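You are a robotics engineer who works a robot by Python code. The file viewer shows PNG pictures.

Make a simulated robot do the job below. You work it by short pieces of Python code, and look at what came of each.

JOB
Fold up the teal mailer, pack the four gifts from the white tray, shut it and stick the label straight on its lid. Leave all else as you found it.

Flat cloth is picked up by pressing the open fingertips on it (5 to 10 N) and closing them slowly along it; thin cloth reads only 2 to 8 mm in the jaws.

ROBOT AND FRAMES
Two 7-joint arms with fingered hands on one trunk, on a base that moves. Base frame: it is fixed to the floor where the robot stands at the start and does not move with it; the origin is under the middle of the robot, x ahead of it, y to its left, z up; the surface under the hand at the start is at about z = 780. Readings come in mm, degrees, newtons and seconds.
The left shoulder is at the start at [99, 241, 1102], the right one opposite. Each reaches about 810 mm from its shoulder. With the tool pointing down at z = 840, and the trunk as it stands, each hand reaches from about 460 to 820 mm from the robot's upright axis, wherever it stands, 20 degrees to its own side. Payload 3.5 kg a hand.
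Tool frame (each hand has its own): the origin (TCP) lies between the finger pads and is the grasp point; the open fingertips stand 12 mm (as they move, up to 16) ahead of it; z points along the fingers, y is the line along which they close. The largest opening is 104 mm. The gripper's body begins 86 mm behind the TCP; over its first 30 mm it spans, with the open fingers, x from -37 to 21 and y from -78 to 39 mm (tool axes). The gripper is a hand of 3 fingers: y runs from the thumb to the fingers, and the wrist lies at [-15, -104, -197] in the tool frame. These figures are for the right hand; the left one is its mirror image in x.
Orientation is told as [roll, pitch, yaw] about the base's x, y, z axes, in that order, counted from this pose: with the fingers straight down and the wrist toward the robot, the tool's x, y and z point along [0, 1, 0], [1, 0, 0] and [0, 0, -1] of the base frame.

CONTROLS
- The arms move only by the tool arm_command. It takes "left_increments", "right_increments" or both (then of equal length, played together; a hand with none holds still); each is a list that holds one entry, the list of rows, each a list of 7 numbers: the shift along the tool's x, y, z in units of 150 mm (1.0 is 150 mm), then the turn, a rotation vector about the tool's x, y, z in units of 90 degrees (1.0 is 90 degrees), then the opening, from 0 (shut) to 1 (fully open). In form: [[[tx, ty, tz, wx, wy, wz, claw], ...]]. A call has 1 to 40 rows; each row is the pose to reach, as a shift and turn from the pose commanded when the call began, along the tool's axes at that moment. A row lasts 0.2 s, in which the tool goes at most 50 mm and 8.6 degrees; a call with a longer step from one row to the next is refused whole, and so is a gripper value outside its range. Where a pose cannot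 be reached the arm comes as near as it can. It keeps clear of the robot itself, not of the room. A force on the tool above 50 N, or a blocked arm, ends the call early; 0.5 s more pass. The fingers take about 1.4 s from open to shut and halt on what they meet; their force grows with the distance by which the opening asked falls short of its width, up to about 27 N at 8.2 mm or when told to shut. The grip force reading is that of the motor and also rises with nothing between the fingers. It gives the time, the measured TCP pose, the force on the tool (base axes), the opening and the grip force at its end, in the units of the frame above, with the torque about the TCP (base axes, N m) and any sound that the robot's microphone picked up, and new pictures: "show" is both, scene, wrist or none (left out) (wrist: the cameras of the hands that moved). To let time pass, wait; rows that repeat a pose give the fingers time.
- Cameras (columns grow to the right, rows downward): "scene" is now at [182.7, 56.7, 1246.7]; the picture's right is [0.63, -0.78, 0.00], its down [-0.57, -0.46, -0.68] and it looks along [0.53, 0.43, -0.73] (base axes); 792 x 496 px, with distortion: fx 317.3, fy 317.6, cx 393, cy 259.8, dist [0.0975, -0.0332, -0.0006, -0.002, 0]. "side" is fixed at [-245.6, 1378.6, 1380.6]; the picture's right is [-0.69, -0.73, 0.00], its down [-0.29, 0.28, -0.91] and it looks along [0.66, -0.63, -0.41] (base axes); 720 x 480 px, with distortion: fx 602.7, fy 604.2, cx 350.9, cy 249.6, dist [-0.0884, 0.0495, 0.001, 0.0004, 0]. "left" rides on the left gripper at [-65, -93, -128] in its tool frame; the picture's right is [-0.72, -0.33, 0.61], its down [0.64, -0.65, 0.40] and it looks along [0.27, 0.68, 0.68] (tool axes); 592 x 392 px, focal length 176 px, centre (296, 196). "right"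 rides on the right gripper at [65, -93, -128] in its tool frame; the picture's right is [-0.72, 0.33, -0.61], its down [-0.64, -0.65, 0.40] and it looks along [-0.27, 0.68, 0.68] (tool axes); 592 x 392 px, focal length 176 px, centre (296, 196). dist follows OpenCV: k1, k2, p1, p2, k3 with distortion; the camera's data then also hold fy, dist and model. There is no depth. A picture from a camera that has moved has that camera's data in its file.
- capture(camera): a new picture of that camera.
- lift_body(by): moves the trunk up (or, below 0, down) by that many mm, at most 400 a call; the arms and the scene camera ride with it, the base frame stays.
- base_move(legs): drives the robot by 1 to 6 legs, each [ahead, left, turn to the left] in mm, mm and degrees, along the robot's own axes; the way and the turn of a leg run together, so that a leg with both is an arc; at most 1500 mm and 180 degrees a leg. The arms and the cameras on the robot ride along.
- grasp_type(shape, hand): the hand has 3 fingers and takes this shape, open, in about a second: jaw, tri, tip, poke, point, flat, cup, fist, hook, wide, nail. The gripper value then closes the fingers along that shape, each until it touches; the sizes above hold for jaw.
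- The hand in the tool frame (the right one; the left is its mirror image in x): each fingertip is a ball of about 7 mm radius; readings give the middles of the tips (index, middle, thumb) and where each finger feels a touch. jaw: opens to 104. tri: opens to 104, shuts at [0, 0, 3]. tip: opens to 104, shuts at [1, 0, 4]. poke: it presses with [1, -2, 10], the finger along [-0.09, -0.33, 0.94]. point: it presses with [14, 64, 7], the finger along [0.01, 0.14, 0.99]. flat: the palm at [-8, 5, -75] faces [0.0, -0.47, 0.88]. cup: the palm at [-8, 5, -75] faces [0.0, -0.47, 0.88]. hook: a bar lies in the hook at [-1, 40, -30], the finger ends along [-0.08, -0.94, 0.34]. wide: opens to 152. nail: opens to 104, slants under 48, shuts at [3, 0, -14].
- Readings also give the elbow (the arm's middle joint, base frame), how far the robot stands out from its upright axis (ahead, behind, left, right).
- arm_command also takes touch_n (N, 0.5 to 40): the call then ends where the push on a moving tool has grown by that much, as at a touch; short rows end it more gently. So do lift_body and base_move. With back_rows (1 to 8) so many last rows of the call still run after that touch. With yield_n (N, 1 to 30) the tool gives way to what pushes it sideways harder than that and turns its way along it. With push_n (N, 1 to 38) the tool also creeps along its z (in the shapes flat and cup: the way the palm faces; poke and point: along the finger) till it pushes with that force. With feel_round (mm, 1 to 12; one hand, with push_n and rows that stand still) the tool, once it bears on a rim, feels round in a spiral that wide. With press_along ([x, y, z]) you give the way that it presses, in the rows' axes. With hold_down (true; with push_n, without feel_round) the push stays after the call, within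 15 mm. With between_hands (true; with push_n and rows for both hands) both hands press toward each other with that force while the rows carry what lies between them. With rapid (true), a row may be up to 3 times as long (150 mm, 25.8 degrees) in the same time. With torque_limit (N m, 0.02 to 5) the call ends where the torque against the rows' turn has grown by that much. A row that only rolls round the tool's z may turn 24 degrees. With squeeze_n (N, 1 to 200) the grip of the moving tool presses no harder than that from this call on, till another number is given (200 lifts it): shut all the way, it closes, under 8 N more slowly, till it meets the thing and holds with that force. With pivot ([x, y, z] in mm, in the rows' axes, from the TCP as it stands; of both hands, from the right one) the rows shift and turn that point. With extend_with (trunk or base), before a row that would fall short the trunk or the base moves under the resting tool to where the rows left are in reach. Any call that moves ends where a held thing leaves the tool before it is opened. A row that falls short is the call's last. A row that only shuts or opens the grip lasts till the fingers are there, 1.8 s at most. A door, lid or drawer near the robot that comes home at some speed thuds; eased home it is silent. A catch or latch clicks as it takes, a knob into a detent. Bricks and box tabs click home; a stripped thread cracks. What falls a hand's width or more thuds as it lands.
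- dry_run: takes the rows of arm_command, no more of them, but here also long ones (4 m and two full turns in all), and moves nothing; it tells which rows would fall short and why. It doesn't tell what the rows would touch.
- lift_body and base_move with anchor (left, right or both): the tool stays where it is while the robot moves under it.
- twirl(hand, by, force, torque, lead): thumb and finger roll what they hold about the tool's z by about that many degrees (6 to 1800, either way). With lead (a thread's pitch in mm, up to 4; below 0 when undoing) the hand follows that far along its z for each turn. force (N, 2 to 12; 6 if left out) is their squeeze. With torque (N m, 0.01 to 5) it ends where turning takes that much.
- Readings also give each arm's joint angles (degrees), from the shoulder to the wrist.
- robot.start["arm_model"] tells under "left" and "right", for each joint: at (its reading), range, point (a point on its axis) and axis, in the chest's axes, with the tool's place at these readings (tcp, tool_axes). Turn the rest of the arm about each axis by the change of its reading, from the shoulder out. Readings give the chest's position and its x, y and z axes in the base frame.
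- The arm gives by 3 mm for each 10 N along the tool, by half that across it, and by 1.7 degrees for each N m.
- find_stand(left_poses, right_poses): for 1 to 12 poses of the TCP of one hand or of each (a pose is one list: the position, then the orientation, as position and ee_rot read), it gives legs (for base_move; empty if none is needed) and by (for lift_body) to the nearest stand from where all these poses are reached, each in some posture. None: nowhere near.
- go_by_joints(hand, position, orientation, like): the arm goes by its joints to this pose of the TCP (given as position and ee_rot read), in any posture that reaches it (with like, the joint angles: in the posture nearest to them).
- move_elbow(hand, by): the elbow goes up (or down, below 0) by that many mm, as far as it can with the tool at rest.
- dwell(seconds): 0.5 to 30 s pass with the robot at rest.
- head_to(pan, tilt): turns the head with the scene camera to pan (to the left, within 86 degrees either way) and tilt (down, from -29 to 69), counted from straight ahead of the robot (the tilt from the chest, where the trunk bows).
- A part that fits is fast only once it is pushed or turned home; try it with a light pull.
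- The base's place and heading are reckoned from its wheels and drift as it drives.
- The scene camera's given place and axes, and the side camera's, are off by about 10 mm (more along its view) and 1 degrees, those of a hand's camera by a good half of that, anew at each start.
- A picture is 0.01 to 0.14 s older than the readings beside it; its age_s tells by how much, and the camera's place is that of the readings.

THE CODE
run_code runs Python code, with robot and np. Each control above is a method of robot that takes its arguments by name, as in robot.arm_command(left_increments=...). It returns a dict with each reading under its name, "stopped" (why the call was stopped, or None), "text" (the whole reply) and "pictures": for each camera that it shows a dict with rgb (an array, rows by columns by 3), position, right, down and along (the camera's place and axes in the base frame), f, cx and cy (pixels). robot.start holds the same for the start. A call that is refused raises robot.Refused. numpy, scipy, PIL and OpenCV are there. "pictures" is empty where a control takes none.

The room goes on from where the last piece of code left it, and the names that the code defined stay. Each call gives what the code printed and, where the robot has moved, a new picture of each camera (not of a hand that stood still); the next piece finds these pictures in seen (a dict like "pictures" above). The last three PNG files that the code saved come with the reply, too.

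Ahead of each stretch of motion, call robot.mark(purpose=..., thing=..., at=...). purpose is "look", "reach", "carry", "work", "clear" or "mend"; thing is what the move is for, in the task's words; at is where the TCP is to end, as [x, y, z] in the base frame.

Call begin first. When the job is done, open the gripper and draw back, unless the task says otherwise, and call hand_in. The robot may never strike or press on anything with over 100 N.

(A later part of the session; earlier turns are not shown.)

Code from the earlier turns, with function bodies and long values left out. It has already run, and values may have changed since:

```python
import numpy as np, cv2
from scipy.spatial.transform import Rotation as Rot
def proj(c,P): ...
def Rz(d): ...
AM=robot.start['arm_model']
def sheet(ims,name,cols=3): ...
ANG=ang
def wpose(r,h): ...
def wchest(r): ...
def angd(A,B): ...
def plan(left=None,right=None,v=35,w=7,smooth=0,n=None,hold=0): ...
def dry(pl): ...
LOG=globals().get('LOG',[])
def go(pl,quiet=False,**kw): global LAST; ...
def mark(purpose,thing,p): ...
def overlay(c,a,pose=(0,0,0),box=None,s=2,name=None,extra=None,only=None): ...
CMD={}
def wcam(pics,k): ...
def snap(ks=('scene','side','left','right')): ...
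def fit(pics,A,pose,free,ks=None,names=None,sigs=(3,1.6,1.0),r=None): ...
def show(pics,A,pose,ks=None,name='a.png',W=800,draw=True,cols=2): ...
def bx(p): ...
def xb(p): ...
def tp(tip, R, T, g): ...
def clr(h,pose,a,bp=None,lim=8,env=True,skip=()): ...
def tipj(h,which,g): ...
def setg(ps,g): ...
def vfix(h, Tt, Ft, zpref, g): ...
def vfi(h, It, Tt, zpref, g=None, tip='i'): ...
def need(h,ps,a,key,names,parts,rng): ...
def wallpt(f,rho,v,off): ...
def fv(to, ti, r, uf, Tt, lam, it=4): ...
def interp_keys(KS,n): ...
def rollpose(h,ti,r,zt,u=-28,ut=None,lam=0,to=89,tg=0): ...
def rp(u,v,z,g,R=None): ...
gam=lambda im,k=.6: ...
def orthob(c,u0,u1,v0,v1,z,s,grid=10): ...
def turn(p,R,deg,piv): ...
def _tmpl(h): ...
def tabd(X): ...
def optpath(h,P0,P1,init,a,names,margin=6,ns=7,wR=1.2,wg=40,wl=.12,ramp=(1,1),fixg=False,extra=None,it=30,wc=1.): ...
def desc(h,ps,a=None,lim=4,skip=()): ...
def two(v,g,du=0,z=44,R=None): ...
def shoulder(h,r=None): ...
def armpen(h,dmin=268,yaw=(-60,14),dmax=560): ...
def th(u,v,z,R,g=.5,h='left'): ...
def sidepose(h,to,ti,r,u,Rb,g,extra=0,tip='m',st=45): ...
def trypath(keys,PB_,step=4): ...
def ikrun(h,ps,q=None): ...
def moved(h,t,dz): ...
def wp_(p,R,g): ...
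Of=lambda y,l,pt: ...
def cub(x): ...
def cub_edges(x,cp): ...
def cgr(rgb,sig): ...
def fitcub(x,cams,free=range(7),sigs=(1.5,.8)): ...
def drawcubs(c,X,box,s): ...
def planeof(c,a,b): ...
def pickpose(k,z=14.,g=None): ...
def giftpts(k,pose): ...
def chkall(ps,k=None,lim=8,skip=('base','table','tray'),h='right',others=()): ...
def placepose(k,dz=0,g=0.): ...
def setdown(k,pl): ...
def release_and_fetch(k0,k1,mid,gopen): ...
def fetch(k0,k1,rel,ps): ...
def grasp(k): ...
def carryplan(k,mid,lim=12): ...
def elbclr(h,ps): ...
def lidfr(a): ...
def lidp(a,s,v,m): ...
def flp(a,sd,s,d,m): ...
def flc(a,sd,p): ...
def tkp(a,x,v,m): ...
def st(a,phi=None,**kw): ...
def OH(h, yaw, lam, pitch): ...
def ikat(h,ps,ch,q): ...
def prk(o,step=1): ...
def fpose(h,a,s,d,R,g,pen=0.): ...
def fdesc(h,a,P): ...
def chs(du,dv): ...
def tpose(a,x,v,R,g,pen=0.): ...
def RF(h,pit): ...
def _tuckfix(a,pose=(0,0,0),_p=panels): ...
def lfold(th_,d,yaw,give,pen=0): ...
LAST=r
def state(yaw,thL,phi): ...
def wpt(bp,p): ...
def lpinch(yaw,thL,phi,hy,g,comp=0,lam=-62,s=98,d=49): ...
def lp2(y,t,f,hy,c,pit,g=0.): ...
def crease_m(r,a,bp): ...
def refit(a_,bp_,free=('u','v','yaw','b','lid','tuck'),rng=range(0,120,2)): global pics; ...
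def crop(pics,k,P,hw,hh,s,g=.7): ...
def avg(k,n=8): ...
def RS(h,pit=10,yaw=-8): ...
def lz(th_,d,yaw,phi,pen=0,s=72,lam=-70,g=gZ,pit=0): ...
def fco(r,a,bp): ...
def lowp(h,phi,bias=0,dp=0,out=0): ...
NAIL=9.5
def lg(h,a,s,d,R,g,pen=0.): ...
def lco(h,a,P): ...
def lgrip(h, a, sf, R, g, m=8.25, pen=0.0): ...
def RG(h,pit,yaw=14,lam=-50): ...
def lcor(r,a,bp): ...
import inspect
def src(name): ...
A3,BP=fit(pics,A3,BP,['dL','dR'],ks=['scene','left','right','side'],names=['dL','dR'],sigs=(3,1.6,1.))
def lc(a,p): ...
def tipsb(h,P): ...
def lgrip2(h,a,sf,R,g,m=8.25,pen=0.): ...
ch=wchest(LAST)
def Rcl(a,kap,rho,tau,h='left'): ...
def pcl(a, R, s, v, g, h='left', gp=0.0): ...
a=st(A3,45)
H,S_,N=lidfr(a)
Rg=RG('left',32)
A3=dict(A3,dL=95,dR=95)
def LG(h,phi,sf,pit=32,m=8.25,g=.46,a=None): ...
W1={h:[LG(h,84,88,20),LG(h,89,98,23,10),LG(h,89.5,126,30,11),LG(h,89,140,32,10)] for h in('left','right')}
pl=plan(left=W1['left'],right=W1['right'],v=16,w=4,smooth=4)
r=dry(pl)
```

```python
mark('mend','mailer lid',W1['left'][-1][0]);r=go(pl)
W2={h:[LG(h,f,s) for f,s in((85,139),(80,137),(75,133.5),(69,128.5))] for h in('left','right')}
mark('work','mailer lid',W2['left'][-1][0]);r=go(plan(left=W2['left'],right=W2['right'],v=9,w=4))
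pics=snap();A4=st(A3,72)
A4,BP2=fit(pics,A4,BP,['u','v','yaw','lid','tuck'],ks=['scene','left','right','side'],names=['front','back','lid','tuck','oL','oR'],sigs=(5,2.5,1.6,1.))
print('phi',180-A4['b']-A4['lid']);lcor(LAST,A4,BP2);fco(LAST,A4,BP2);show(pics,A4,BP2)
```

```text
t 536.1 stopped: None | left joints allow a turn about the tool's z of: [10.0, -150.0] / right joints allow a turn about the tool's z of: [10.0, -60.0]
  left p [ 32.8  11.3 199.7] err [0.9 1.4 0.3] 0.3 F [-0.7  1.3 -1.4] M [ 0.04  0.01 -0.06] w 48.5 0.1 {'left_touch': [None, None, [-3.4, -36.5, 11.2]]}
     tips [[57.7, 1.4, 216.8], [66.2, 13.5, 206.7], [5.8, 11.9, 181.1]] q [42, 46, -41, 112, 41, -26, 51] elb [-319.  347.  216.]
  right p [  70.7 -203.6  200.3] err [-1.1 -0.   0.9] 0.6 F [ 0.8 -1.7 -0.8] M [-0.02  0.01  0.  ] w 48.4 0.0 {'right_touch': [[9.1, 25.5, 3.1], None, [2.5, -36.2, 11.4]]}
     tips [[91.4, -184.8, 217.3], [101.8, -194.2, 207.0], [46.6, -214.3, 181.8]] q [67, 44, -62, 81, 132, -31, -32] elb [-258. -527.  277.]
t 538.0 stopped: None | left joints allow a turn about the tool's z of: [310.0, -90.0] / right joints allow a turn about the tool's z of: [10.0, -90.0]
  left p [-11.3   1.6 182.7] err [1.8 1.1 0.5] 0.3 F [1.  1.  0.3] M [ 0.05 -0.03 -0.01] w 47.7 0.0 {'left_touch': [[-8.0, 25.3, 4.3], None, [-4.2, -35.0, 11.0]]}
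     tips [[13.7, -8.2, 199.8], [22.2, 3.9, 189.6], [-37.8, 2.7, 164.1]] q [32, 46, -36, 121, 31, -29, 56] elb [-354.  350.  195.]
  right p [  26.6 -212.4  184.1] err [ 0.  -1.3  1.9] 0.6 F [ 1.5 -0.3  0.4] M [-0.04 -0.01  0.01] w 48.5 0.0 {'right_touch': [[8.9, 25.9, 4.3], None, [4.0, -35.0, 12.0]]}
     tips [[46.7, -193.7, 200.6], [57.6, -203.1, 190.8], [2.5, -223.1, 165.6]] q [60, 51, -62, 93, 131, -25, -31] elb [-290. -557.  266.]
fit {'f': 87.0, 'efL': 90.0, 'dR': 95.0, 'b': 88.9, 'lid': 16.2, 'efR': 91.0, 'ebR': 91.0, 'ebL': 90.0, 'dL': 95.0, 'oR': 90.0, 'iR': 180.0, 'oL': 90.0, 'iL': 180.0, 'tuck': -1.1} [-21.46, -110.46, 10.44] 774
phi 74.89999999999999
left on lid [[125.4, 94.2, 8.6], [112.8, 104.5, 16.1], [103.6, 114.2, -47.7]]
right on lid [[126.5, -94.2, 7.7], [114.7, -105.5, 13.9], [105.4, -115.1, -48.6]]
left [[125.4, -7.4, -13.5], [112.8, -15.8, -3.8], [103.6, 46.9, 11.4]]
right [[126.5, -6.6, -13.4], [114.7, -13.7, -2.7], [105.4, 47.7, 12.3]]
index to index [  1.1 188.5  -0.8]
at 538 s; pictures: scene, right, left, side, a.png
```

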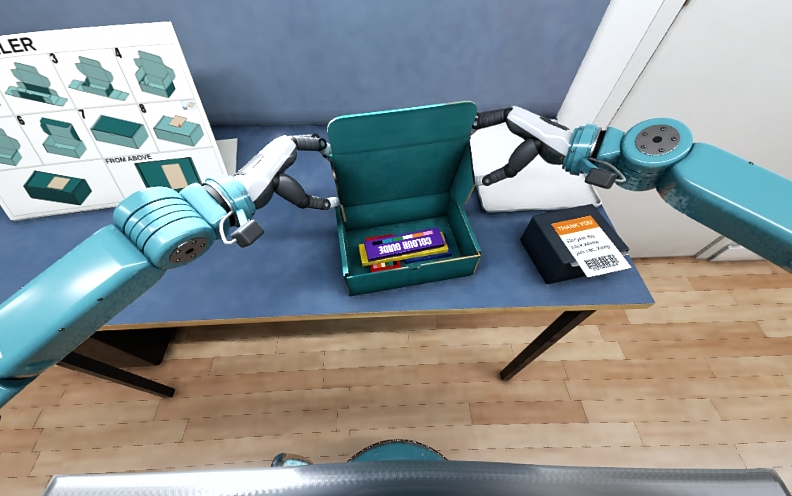

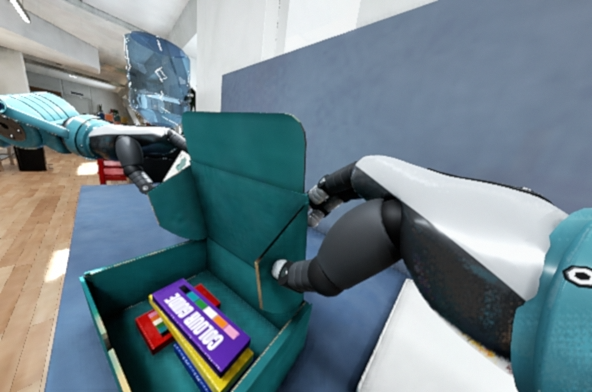

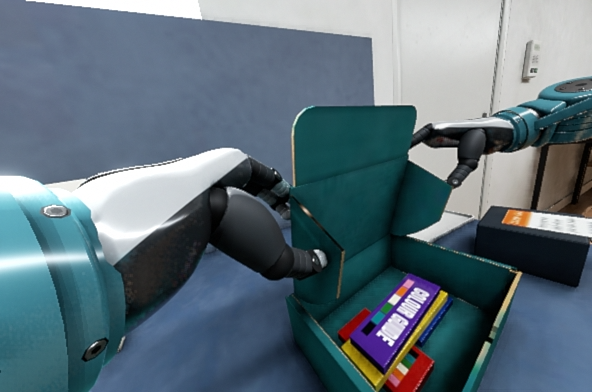

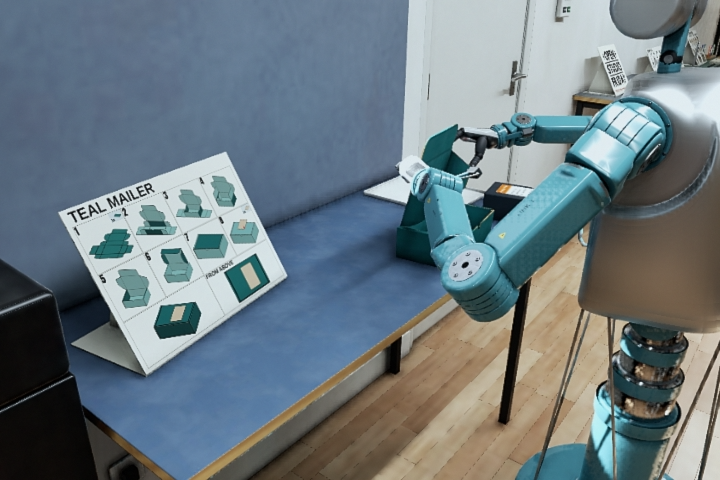

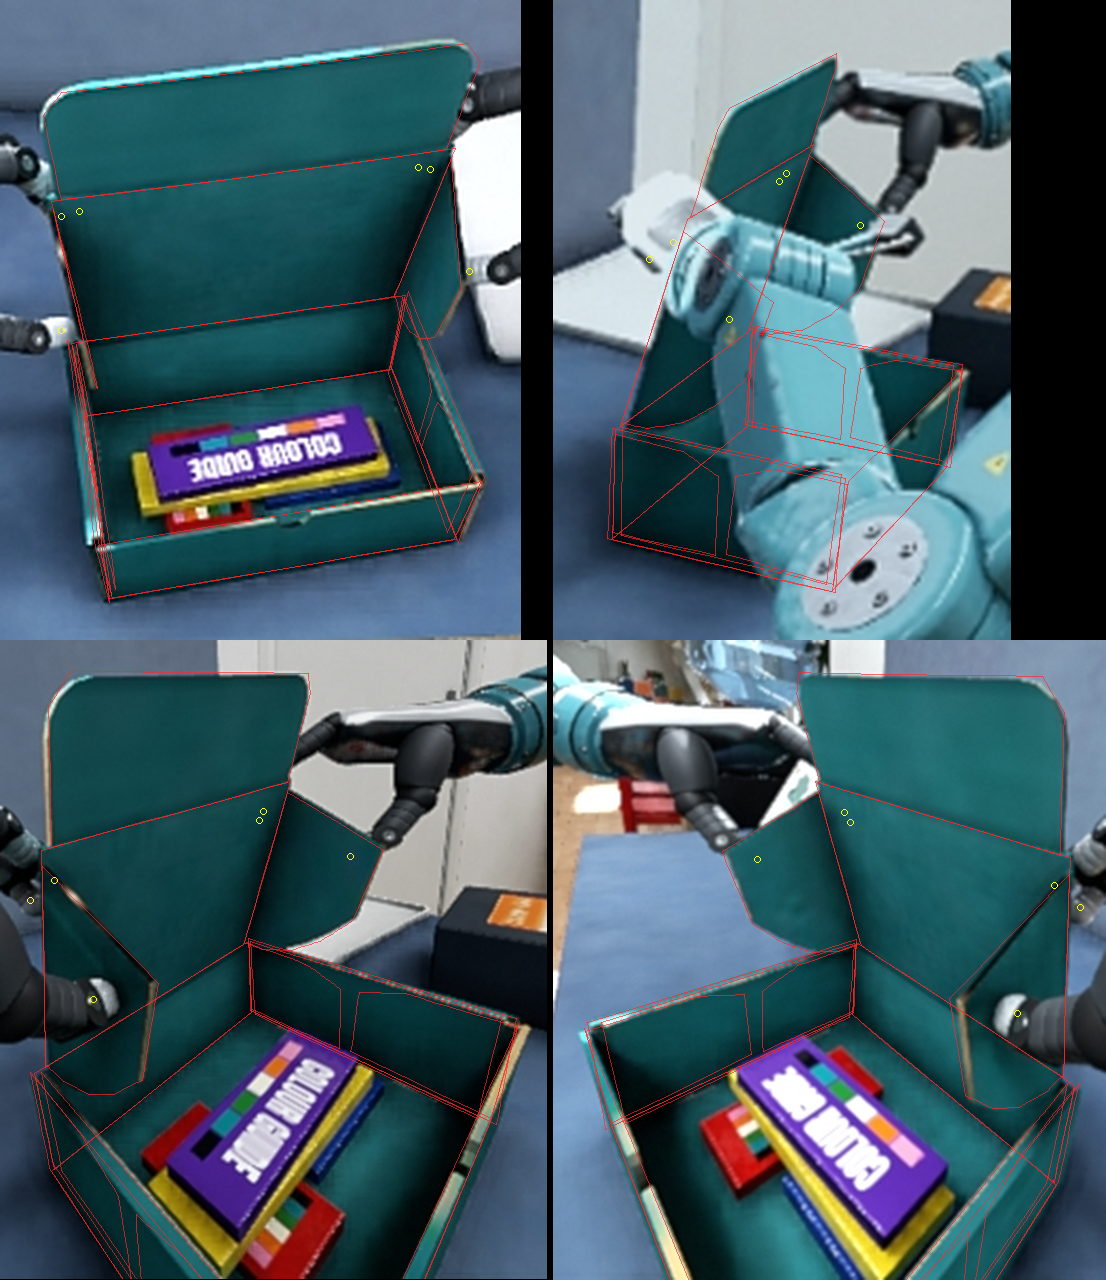

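```python
BP=list(BP2);A4=dict(A4)
print(src('avg'),src('crop'),src('up'),src('sheet'),src('overlay'),src('proj'),src('wcam'))
```

```text
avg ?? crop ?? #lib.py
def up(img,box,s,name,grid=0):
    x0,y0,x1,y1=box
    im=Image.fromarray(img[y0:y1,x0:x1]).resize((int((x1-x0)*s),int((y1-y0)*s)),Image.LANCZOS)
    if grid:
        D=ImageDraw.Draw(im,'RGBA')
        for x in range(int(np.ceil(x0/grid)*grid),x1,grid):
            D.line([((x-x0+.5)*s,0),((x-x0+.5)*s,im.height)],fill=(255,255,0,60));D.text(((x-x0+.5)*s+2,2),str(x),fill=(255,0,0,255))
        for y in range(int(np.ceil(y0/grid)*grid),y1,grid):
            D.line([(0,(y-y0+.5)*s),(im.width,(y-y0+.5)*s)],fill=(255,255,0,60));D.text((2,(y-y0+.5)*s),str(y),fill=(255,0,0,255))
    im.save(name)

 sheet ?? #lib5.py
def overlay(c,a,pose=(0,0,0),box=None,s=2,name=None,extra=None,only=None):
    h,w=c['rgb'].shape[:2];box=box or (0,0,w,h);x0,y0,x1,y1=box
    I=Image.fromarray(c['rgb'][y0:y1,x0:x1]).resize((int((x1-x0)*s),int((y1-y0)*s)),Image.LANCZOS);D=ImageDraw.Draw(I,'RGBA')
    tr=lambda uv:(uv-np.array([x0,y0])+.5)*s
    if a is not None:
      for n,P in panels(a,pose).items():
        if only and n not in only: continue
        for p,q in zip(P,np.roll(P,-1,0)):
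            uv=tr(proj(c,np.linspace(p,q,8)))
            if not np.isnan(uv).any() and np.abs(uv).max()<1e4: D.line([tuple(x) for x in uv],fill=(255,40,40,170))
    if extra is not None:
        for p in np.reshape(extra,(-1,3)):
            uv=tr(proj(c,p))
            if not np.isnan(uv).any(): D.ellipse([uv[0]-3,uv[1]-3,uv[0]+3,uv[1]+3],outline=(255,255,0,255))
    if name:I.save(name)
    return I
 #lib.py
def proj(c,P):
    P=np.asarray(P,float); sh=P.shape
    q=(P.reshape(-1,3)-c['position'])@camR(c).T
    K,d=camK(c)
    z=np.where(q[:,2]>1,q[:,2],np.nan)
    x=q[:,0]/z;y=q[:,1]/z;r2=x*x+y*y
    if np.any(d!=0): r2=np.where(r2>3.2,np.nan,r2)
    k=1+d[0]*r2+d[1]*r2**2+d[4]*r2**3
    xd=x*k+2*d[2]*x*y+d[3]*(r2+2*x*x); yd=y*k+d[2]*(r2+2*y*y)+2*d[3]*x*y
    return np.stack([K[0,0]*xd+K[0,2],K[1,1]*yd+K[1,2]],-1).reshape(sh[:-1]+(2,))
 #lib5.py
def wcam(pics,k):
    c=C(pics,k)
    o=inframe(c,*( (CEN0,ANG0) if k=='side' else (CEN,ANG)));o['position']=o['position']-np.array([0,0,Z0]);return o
at 538 s; pictures: none, as the robot has not moved
```

```python
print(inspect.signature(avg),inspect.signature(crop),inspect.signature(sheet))
def avgp(ks=('scene','left','right'),n=6):
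    o=snap(ks);acc={k:o[k]['rgb'].astype(float) for k in ks}
    for i in range(n-1):
        p=snap(ks)
        for k in ks:acc[k]+=p[k]['rgb']
    for k in ks:o[k]=dict(o[k],rgb=(acc[k]/n).round().astype(np.uint8))
    return o
pics=avgp(('scene','left','right','side'))
def zoom(k,pb,half=30,s=9,draw=False,gam=.6,a=None,bp=None):
    c=wcam(pics,k);uv=proj(c,bx(pb));x,y=int(uv[0]),int(uv[1]);c=dict(c,rgb=(255*(c['rgb']/255.)**gam).astype(np.uint8))
    h,w=c['rgb'].shape[:2];x=min(max(x,half),w-half);y=min(max(y,half),h-half)
    return overlay(c,(a or A4) if draw else None,bp or BP,(x-half,y-half,x+half,y+half),s)
ims=[zoom('left',(60,-108,80),28,9),zoom('right',(60,108,80),28,9),zoom('left',(45,108,80),45,5.6),zoom('right',(45,-108,80),45,5.6),zoom('scene',(50,108,85),22,11.4),zoom('scene',(50,-108,85),22,11.4)]
sheet(ims,'a.png',3)
ims=[zoom('left',(60,-108,80),28,9,1),zoom('right',(60,108,80),28,9,1),zoom('left',(45,108,80),45,5.6,1),zoom('right',(45,-108,80),45,5.6,1),zoom('scene',(50,108,85),22,11.4,1),zoom('scene',(50,-108,85),22,11.4,1)]
sheet(ims,'b.png',3)
```

```text
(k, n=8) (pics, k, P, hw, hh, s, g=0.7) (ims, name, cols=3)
at 538 s; pictures: a.png, b.png
```

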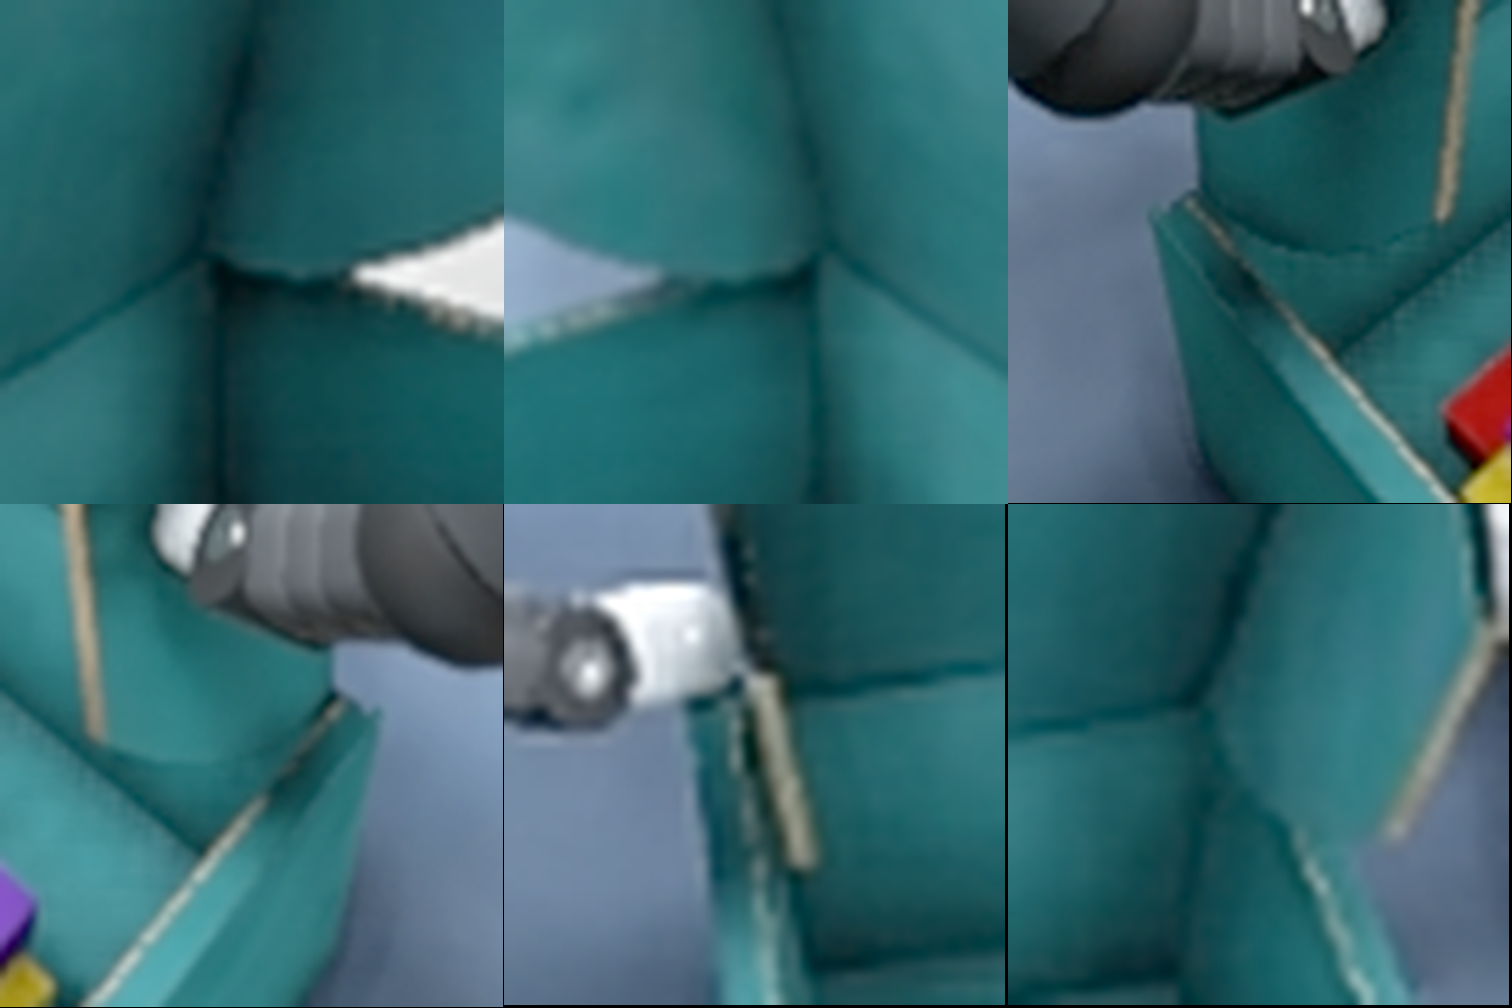

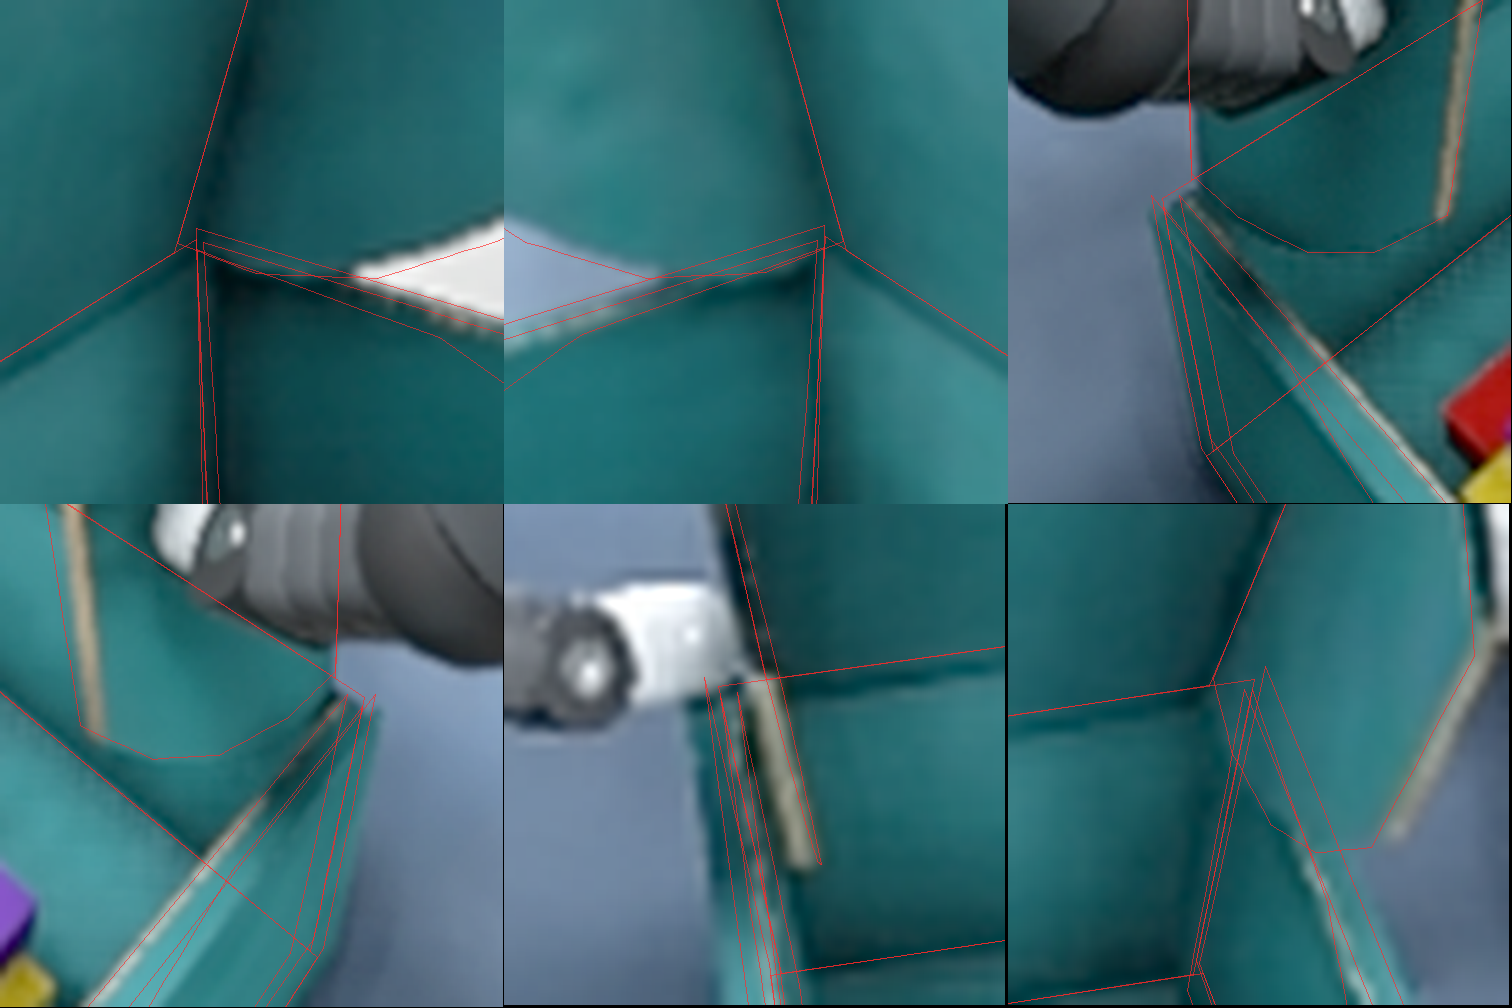

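```python
r=robot.dwell(seconds=2);print(r['text'])
for h in('left','right'):print(h,np.round(np.array(r[h+'_ft_force'])@Rz(ANG+BP[2]),2))
for x in LOG[-60:]:
    s=''
    for h in('left','right'):
        if h+'_touch' not in x: s+=' %s %s %s'%(h,x.get(h+'_mean force'),x[h+'_ft_force'])
    if s and any(h+'_mean force' in x for h in('left','right')):print(x['clock'],s)
```

```text
clock: 540.1
left_position: [572.4, 379.1, 962.3]
left_ee_rot: [-41.5, -30.7, 0.0]
left_ft_force: [-0.6, 2.2, 1.3]
left_mean force: [0.3, 1.51, 0.83]
left_moment: [0.04, 0.04, 0.0]
left_grip_width: 47.5
left_grasp_force: 0.1
left_shape: jaw
left_fingertips: [[-7.1, 31.7, 4.3], [11.5, 31.9, 4.4], [0.3, -33.7, 2.9]]
left_touch: [[-9.3, 25.0, 3.8], -, [-4.1, -36.0, 11.0]]
left_joint angles: [31.5, 46.0, -36.4, 121.1, 30.8, -28.7, 56.5]
left_elbow: [194.8, 690.3, 975.2]
right_position: [632.5, 170.0, 964.1]
right_ee_rot: [41.5, -30.4, 32.7]
right_ft_force: [0.4, -0.8, 1.2]
right_mean force: [1.07, -0.95, 0.85]
right_moment: [-0.03, 0.05, -0.01]
right_grip_width: 46.0
right_grasp_force: 0.1
right_shape: jaw
right_fingertips: [[5.9, 31.2, 4.3], [-11.1, 30.9, 4.0], [0.7, -32.0, 4.2]]
right_touch: [[7.6, 25.3, 3.5], -, [4.1, -35.0, 11.4]]
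right_joint angles: [60.4, 50.9, -61.5, 93.2, 130.9, -25.3, -31.3]
right_elbow: [353.5, -205.4, 1045.7]
trunk travel left (down, up): [-266.0, 488.0]
robot x, y, heading: [55.5, 226.0, 5.8]
stands out: [627.0, 240.0, 521.0, 533.0]
chest position: [114.6, 234.8, 1171.8]
chest axes: [[0.9829, 0.0981, -0.156], [-0.0993, 0.9951, 0.0], [0.1552, 0.0155, 0.9878]]
head pan, tilt: [0.0, 55.9]
left [0.05 2.28 1.3 ]
right [ 0.16 -0.88  1.2 ]
510.6  left [-0.18, 0.02, -0.05] [0.4, 0.7, -0.4]
511.8  left [-0.28, -0.11, 0.04] [-0.1, 0.0, 0.1]
at 540 s; pictures: scene, side
```

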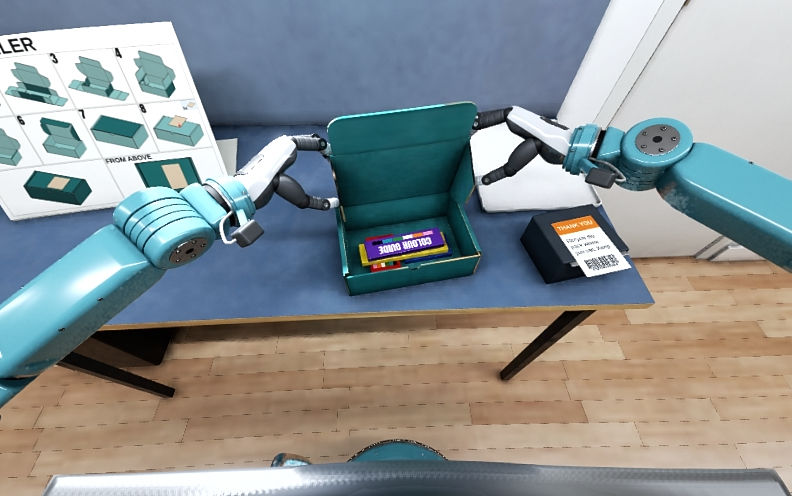

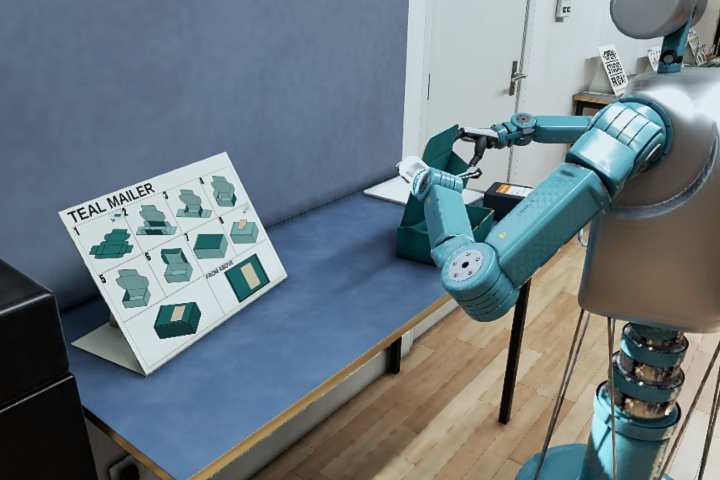

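```python
def two(h,pi,pt,g,zp):
    # box-frame pose with index ball at pi, thumb ball toward pt, tool z nearest zp
    a_=tipj(h,'i',g)-tipj(h,'t',g);b_=np.asarray(pi,float)-pt
    def fr(y,z):
        y=y/np.linalg.norm(y);z=z-y*(z@y);z=z/np.linalg.norm(z);return np.c_[np.cross(y,z),y,z]
    R=fr(b_,np.asarray(zp,float))@fr(a_,np.array([0,0,1.])).T
    return tp(pi,R,tipj(h,'i',g),g)
from scipy.optimize import brentq
def LG2(h,a,si,st_,g,vi=92,m=8.25,zn=0.,tb=0.):
    sd=1 if h=='left' else -1;H,S_,N=lidfr(a)
    pi=lidp(a,si,vi*sd,m-max(si-149,0)*np.radians(tb));L=np.linalg.norm(tipj(h,'i',g)-tipj(h,'t',g))
    d=brentq(lambda d:np.linalg.norm(pi-flp(a,sd,st_,d,1.25+NAIL))-L,0,120);pt=flp(a,sd,st_,d,1.25+NAIL)
    y=(pi-pt)/L;V=np.array([0,sd,0.]);z0=np.cross(y,N);z0/=np.linalg.norm(z0);z0*=-np.sign(z0@V);z1=np.cross(y,z0);z1*=np.sign(z1@N)
    return two(h,pi,pt,g,z0*np.cos(np.radians(zn))+z1*np.sin(np.radians(zn)))
A4=dict(A4,tuck=0,dL=95,dR=95)
ch=wchest(LAST)
for g,seq in ((.64,((88,176,112,-5),(75,173,112,0),(65,168,112,5),(55,162,111,12),(47,157,110,20))),):
  for h in('left','right'):
    sd=1 if h=='left' else -1;ps=[];print(h,g)
    for phi,si,s_t,zn in seq:
        a=st(A4,phi);P=LG2(h,a,si,s_t,g,zn=zn);T=tipsb(h,P);ps.append(P);n=(P[1].T@Rz(BP[2])@lidfr(a)[2])
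        print('  ',phi,'i',np.round(lc(a,T[0])),'m',np.round(lc(a,T[1])),'t',np.round(flc(a,sd,xb(T[2]))),'n',np.round(n,2),'turn',round(angd(P[1],CMD[h][1])),clr(h,P,a,lim=3))
    prk(ikat(h,ps,ch,np.array(LAST[h+'_joint angles'])),1)
```

```text
left 0.64
   88 i [176.  92.   8.] m [166.  96.  22.] t [112.  37.  11.] n [-0.78 -0.62 -0.08] turn 27 {'finger/tuck': -1.0, 'thumb/dL': 2.1}
   75 i [173.  92.   8.] m [162.  95.  21.] t [112.  41.  11.] n [-0.75 -0.67 -0.01] turn 34 {'finger/tuck': -0.3, 'thumb/dL': 2.0}
   65 i [168.  92.   8.] m [156.  95.  20.] t [112.  47.  11.] n [-0.68 -0.73  0.06] turn 39 {'finger/tuck': 0.0, 'thumb/dL': 2.0}
   55 i [162.  92.   8.] m [148.  93.  18.] t [111.  51.  11.] n [-0.6  -0.79  0.13] turn 45 {'finger/tuck': -0.0, 'thumb/dL': 2.0}
   47 i [157.  92.   8.] m [143.  92.  17.] t [110.  55.  11.] n [-0.53 -0.82  0.21] turn 50 {'finger/tuck': -0.1, 'thumb/dL': 2.1}
0 [50, 51, -59, 99, 20, 19, 73] 0.0 elb [-312, 365, 241] wr [-87, 202, 203] 155 table
1 [43, 51, -55, 100, 18, 27, 65] 0.0 elb [-328, 364, 224] wr [-106, 201, 177] 129 table
2 [39, 50, -55, 100, 16, 33, 61] 0.0 elb [-338, 362, 214] wr [-118, 199, 155] 107 table
3 [39, 48, -57, 95, 13, 42, 59] 0.0 elb [-338, 355, 207] wr [-119, 200, 127] 79 table
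4 [41, 46, -60, 88, 9, 52, 61] 0.0 elb [-327, 343, 201] wr [-107, 202, 103] 55 table
right 0.64
   88 i [176. -92.   8.] m [166. -96.  22.] t [112.  37.  11.] n [ 0.78 -0.62 -0.08] turn 27 {'finger/tuck': -1.0, 'thumb/dR': 2.1}
   75 i [173. -92.   8.] m [162. -95.  21.] t [112.  41.  11.] n [ 0.75 -0.67 -0.01] turn 34 {'finger/tuck': -0.3, 'thumb/dR': 2.1}
   65 i [168. -92.   8.] m [156. -95.  20.] t [112.  47.  11.] n [ 0.68 -0.73  0.06] turn 39 {'finger/tuck': 0.0, 'thumb/dR': 2.1}
   55 i [162. -92.   8.] m [148. -93.  18.] t [111.  51.  11.] n [ 0.6  -0.79  0.13] turn 44 {'finger/tuck': -0.0, 'thumb/dR': 2.1, 'wrist/disp': 1.3, 'wrist/label': 3.3}
   47 i [157. -92.   8.] m [143. -92.  17.] t [110.  55.  11.] n [ 0.53 -0.82  0.21] turn 50 {'finger/tuck': -0.1, 'thumb/dR': 2.1, 'wrist/disp': -22.4, 'wrist/label': -18.4, 'cam/disp': 18.0, 'cam/label': 21.1}
0 [58, 30, -42, 59, 150, -62, -64] 0.0 elb [-247, -471, 226] wr [29, -426, 203] 79 disp
1 [52, 31, -38, 62, 153, -67, -73] 0.0 elb [-264, -474, 207] wr [11, -431, 177] 53 disp
2 [48, 31, -37, 62, 154, -72, -78] 0.0 elb [-275, -474, 196] wr [-1, -434, 155] 31 disp
3 [48, 28, -37, 56, 155, -82, -84] 0.0 elb [-273, -462, 190] wr [-2, -435, 127] 3 disp
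4 [52, 23, -39, 43, 154, -94, -88] 0.0 elb [-254, -439, 195] wr [10, -432, 103] -21 disp
at 540 s; pictures: none, as the robot has not moved
```

```python
def LG3(h,a,R,g,s_t,m=8.25):
    sd=1 if h=='left' else -1;sf=140
    for i in range(4):
        P=lgrip(h,a,sf,R,g,m);sf+=s_t-flc(a,sd,xb(tipsb(h,P)[2]))[0]
    return lgrip(h,a,sf,R,g,m)
def slerp(Ra,Rb,t): return Ra@Rot.from_rotvec(Rot.from_matrix(Ra.T@Rb).as_rotvec()*t).as_matrix()
g=.52;R1={h:Rz(-BP[2])@LG2(h,st(A4,84),171,117,g,zn=-3)[1] for h in('left','right')}
SEQ=((88,0,116,10),(84,0,117,8.25),(76,0,118,7.5),(68,0,118,8),(62,.2,117,8.25),(55,.55,114,8.25),(48,.9,111,8.25),(45,1,110,8.25))
WS={}
for h in('left','right'):
    sd=1 if h=='left' else -1;ps=[];print(h,g)
    for phi,t,s_t,m in SEQ:
        a=st(A4,phi);P=LG3(h,a,slerp(R1[h],RG(h,32,13,-51),t),g,s_t,m);T=tipsb(h,P);ps.append(P);n=(P[1].T@Rz(BP[2])@lidfr(a)[2])
        print('  ',phi,'i',np.round(lc(a,T[0])),'m',np.round(lc(a,T[1])),'t',np.round(flc(a,sd,xb(T[2]))),'n',np.round(n,2),'turn',round(angd(P[1],CMD[h][1])),clr(h,P,a,lim=2))
    prk(ikat(h,ps,ch,np.array(LAST[h+'_joint angles'])),1);WS[h]=ps
```

```text
left 0.52
   88 i [172.  92.  10.] m [164.  97.  24.] t [116.  22.  11.] n [-0.83 -0.55 -0.08] turn 29 {'finger/tuck': 1.1}
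   84 i [171.  92.   8.] m [162.  96.  22.] t [117.  28.  11.] n [-0.8  -0.6  -0.05] turn 29 {'finger/tuck': -0.3}
   76 i [166.  91.   7.] m [155.  96.  20.] t [118.  36.  11.] n [-0.71 -0.7   0.01] turn 29 {'finger/tuck': -0.7}
   68 i [160.  91.   8.] m [147.  95.  18.] t [118.  42.  11.] n [-0.62 -0.78  0.06] turn 29 {'finger/tuck': -0.2}
   62 i [148.  90.   8.] m [134.  96.  16.] t [117.  49.  11.] n [-0.47 -0.87  0.1 ] turn 23 {'finger/lid': -0.0, 'finger/tuck': 0.0}
   55 i [128.  90.   8.] m [113.  98.  13.] t [114.  55.  11.] n [-0.26 -0.95  0.17] turn 13 {'finger/lid': -0.0}
   48 i [106.  92.   8.] m [ 92. 101.   9.] t [111.  57.  11.] n [-0.04 -0.96  0.27] turn 3 {'finger/lid': -0.1}
   45 i [99. 93.  8.] m [ 85. 103.   7.] t [110.  57.  11.] n [ 0.04 -0.95  0.31] turn 1 {'finger/lid': -0.7, 'finger/dL': 0.4}
0 [55, 51, -62, 96, 15, 23, 75] 0.0 elb [-301, 364, 252] wr [-72, 209, 210] 162 table
1 [52, 52, -60, 99, 16, 21, 73] 0.0 elb [-310, 368, 248] wr [-85, 206, 208] 160 table
2 [46, 53, -57, 104, 17, 19, 70] 0.0 elb [-326, 372, 239] wr [-108, 201, 200] 152 table
3 [41, 53, -54, 107, 17, 18, 66] 0.0 elb [-340, 374, 229] wr [-127, 197, 188] 140 table
4 [34, 53, -49, 112, 18, 10, 64] 0.0 elb [-358, 374, 217] wr [-152, 187, 186] 138 table
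5 [26, 51, -42, 119, 16, -5, 64] 0.0 elb [-380, 367, 197] wr [-179, 172, 189] 142 table
6 [21, 47, -38, 123, 13, -19, 67] 0.0 elb [-392, 355, 180] wr [-196, 156, 194] 150 table
7 [20, 46, -38, 123, 13, -22, 67] 0.0 elb [-394, 351, 175] wr [-199, 151, 194] 150 table
right 0.52
   88 i [172. -92.  10.] m [164. -97.  24.] t [116.  22.  11.] n [ 0.83 -0.55 -0.08] turn 29 {'finger/tuck': 1.1}
   84 i [171. -92.   8.] m [162. -96.  22.] t [117.  28.  11.] n [ 0.8  -0.6  -0.05] turn 29 {'finger/tuck': -0.3}
   76 i [166. -91.   7.] m [155. -96.  20.] t [118.  36.  11.] n [ 0.71 -0.7   0.01] turn 29 {'finger/tuck': -0.7}
   68 i [160. -91.   8.] m [147. -95.  18.] t [118.  42.  11.] n [ 0.62 -0.78  0.06] turn 29 {'finger/tuck': -0.2}
   62 i [148. -90.   8.] m [134. -96.  16.] t [117.  49.  11.] n [ 0.47 -0.87  0.1 ] turn 23 {'finger/lid': -0.0, 'finger/tuck': 0.0}
   55 i [128. -90.   8.] m [113. -98.  13.] t [114.  55.  11.] n [ 0.26 -0.95  0.17] turn 13 {'finger/lid': -0.0}
   48 i [106. -92.   8.] m [  92. -101.    9.] t [111.  57.  11.] n [ 0.04 -0.96  0.27] turn 3 {'finger/lid': -0.1}
   45 i [ 99. -93.   8.] m [  85. -103.    7.] t [110.  57.  11.] n [-0.04 -0.95  0.31] turn 1 {'finger/lid': -0.7, 'finger/dR': 0.4}
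0 [61, 28, -43, 52, 149, -67, -69] 0.0 elb [-232, -459, 237] wr [45, -426, 210] 87 disp
1 [58, 30, -43, 58, 150, -64, -68] 0.0 elb [-245, -471, 229] wr [31, -428, 208] 84 disp
2 [54, 34, -42, 66, 150, -61, -68] 0.0 elb [-265, -489, 218] wr [8, -432, 200] 76 disp
3 [49, 36, -41, 71, 151, -60, -69] 0.0 elb [-282, -500, 210] wr [-11, -435, 188] 64 disp
4 [46, 41, -42, 80, 150, -52, -66] 0.0 elb [-304, -519, 209] wr [-37, -435, 186] 62 disp
5 [43, 47, -46, 90, 147, -38, -59] 0.0 elb [-323, -542, 218] wr [-68, -430, 189] 65 disp
6 [46, 52, -54, 96, 142, -26, -50] 0.0 elb [-329, -560, 237] wr [-90, -421, 194] 70 disp
7 [48, 54, -58, 98, 140, -22, -46] 0.0 elb [-328, -564, 244] wr [-94, -418, 194] 70 disp
at 540 s; pictures: none, as the robot has not moved
```

```python
A4=dict(A4,dL=96,dR=96)
W1={h:[lgrip(h,st(A4,83),127,RG(h,32),.47)]+[LG3(h,st(A4,f),slerp(RG(h,32),R1[h],t),g_,s_t,m) for f,t,g_,s_t,m in((88.5,.2,.49,103,10),(89,.6,.51,110,11),(88,1,.52,116,10))] for h in('left','right')}
pl=plan(left=W1['left'],right=W1['right'],v=16,w=5,smooth=3);r=dry(pl)
for h in W1:
    sd=1 if h=='left' else -1
    for f,P in zip((83,88.5,89,88),W1[h]):
        a=st(A4,f);T=tipsb(h,P);print(h,np.round(P[0]),'i',np.round(lc(a,T[0])),'t',np.round(flc(a,sd,xb(T[2]))),clr(h,P,a,lim=1))
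if 'every row is in reach' in r['text']:
    mark('mend','mailer lid',W1['left'][-1][0]);r=go(pl)
    ok=all(np.linalg.norm(wpose(r,h)[0]-CMD[h][0])<4 for h in W1)
    if ok:
        W2={h:[LG3(h,st(A4,f),slerp(R1[h],RG(h,32,13,-51),t),.52,s_t,m) for f,t,s_t,m in((84,0,117,8.25),(76,0,118,7.5),(70,0,118,7.5),(65,.05,118,7.5))] for h in('left','right')}
        mark('work','mailer lid',W2['left'][-1][0]);r=go(plan(left=W2['left'],right=W2['right'],v=20,w=5,hold=2))
    pics=snap();A5=st(A4,67 if ok else 89,tuck=4)
    A5,BP2=fit(pics,A5,BP,['u','v','yaw','lid','tuck'],ks=['scene','left','right','side'],names=['front','back','lid','tuck','oL','oR'],sigs=(5,2.5,1.6,1.))
    print('phi',180-A5['b']-A5['lid']);lcor(LAST,A5,BP2);fco(LAST,A5,BP2);show(pics,A5,BP2)
    for h in W1:print(h,np.round(np.array(r.get(h+'_mean force',[0,0,0]))@Rz(ANG+BP[2]),2))
```

```text
DRY 8 rows: every row is in reach
left fingertips at the last pose, as now bent (base frame): [[625.0, 378.0, 1027.0], [638.0, 387.0, 1019.0], [592.0, 391.0, 973.0]]
right fingertips at the last pose, as now bent (base frame): [[677.0, 202.0, 1026.0], [692.0, 200.0, 1018.0], [656.0, 173.0, 973.0]]
left [  5.   3. 186.] i [127.  93.   8.] t [98. 44. 11.] {'finger/lid': -0.3, 'finger/dL': -0.2}
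left [ 20.   6. 199.] i [143.  92.  10.] t [103.  38.  11.] {'finger/lid': 0.9, 'finger/tuck': 0.6}
left [ 26.   7. 211.] i [159.  91.  11.] t [110.  29.  11.] {}
left [ 26.   7. 220.] i [172.  92.  10.] t [116.  22.  11.] {}
right [  44. -207.  186.] i [127. -93.   8.] t [98. 44. 11.] {'finger/lid': -0.3, 'finger/dR': -0.2}
right [  58. -204.  199.] i [143. -92.  10.] t [103.  38.  11.] {'finger/lid': 0.9, 'finger/tuck': 0.6}
right [  64. -203.  211.] i [159. -91.  11.] t [110.  29.  11.] {}
right [  65. -204.  220.] i [172. -92.  10.] t [116.  22.  11.] {}
t 542.3 stopped: None | left joints allow a turn about the tool's z of: [290.0, -20.0] / right joints allow a turn about the tool's z of: [180.0, -20.0]
  left p [ 27.2   9.1 220.9] err [1.  1.7 0.4] 0.4 F [ 0.1  3.4 -0.7] M [ 0.06  0.01 -0.06] w 54.3 0.0 {'left_touch': [[-11.8, 31.2, 2.3], None, [-4.7, -40.4, 12.4]]}
     tips [[43.2, -4.2, 249.7], [57.1, 3.7, 241.2], [6.9, 13.1, 191.5]] q [70, 54, -83, 95, 42, 28, 55] elb [-284.  370.  294.]
  right p [  65.3 -203.7  220.5] err [ 0.2 -0.1  0. ] 0.6 F [ 0.6 -2.3 -1. ] M [-0.09  0.01  0.06] w 54.4 0.0 {'right_touch': [[11.0, 31.9, 2.9], None, [3.8, -40.1, 10.7]]}
     tips [[75.8, -185.2, 248.6], [90.9, -188.6, 240.9], [48.5, -215.3, 190.8]] q [60, 26, -38, 53, 143, -67, -66] elb [-235. -455.  231.]
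t 544.2 stopped: None | left joints allow a turn about the tool's z of: [280.0, -10.0] / right joints allow a turn about the tool's z of: [50.0, -50.0]
  left p [-34.2  -5.5 193.1] err [1.8 1.  0.6] 0.2 F [1.  2.1 1. ] M [0.03 0.02 0.  ] w 54.5 0.0 {'left_mean force': [0.36, 1.68, 0.75], 'left_touch': [[-9.8, 30.5, 4.3], None, [-3.7, -38.1, 10.8]]}
     tips [[-17.1, -19.7, 221.3], [-3.9, -10.5, 212.8], [-55.3, -2.0, 164.4]] q [54, 58, -74, 108, 49, 22, 39] elb [-323.  386.  264.]
  right p [   2.1 -214.2  193.6] err [ 0.  -1.4  1.1] 0.6 F [ 0.7 -1.4  1.4] M [-0.02  0.03  0.03] w 55.4 0.1 {'right_mean force': [1.23, -1.13, 0.64], 'right_touch': [[9.7, 30.0, 3.8], None, [3.0, -36.3, 10.4]]}
     tips [[13.3, -194.8, 220.9], [28.1, -199.1, 213.4], [-16.6, -224.8, 165.3]] q [45, 35, -34, 75, 143, -60, -64] elb [-294. -496.  193.]
fit {'f': 87.0, 'efL': 90.0, 'dR': 96.0, 'b': 88.9, 'lid': 16.8, 'efR': 91.0, 'ebR': 91.0, 'ebL': 90.0, 'dL': 96.0, 'oR': 90.0, 'iR': 180.0, 'oL': 90.0, 'iL': 180.0, 'tuck': 4.1} [-43.06, -113.49, 10.2] 695
phi 74.3
left on lid [[149.0, 87.7, 5.2], [136.9, 94.4, 17.0], [103.6, 111.9, -43.4]]
right on lid [[148.9, -90.0, 4.0], [137.9, -96.9, 15.3], [104.8, -114.2, -44.4]]
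left [[149.0, -3.2, -19.7], [136.9, -15.6, -14.3], [103.6, 42.6, 9.4]]
right [[148.9, -2.2, -17.3], [137.9, -14.2, -11.7], [104.8, 43.4, 11.8]]
index to index [  1.2 177.7   0.4]
left [0.82 1.51 0.75]
right [ 0.86 -1.43  0.64]
at 544 s; pictures: scene, right, left, side, a.png
```

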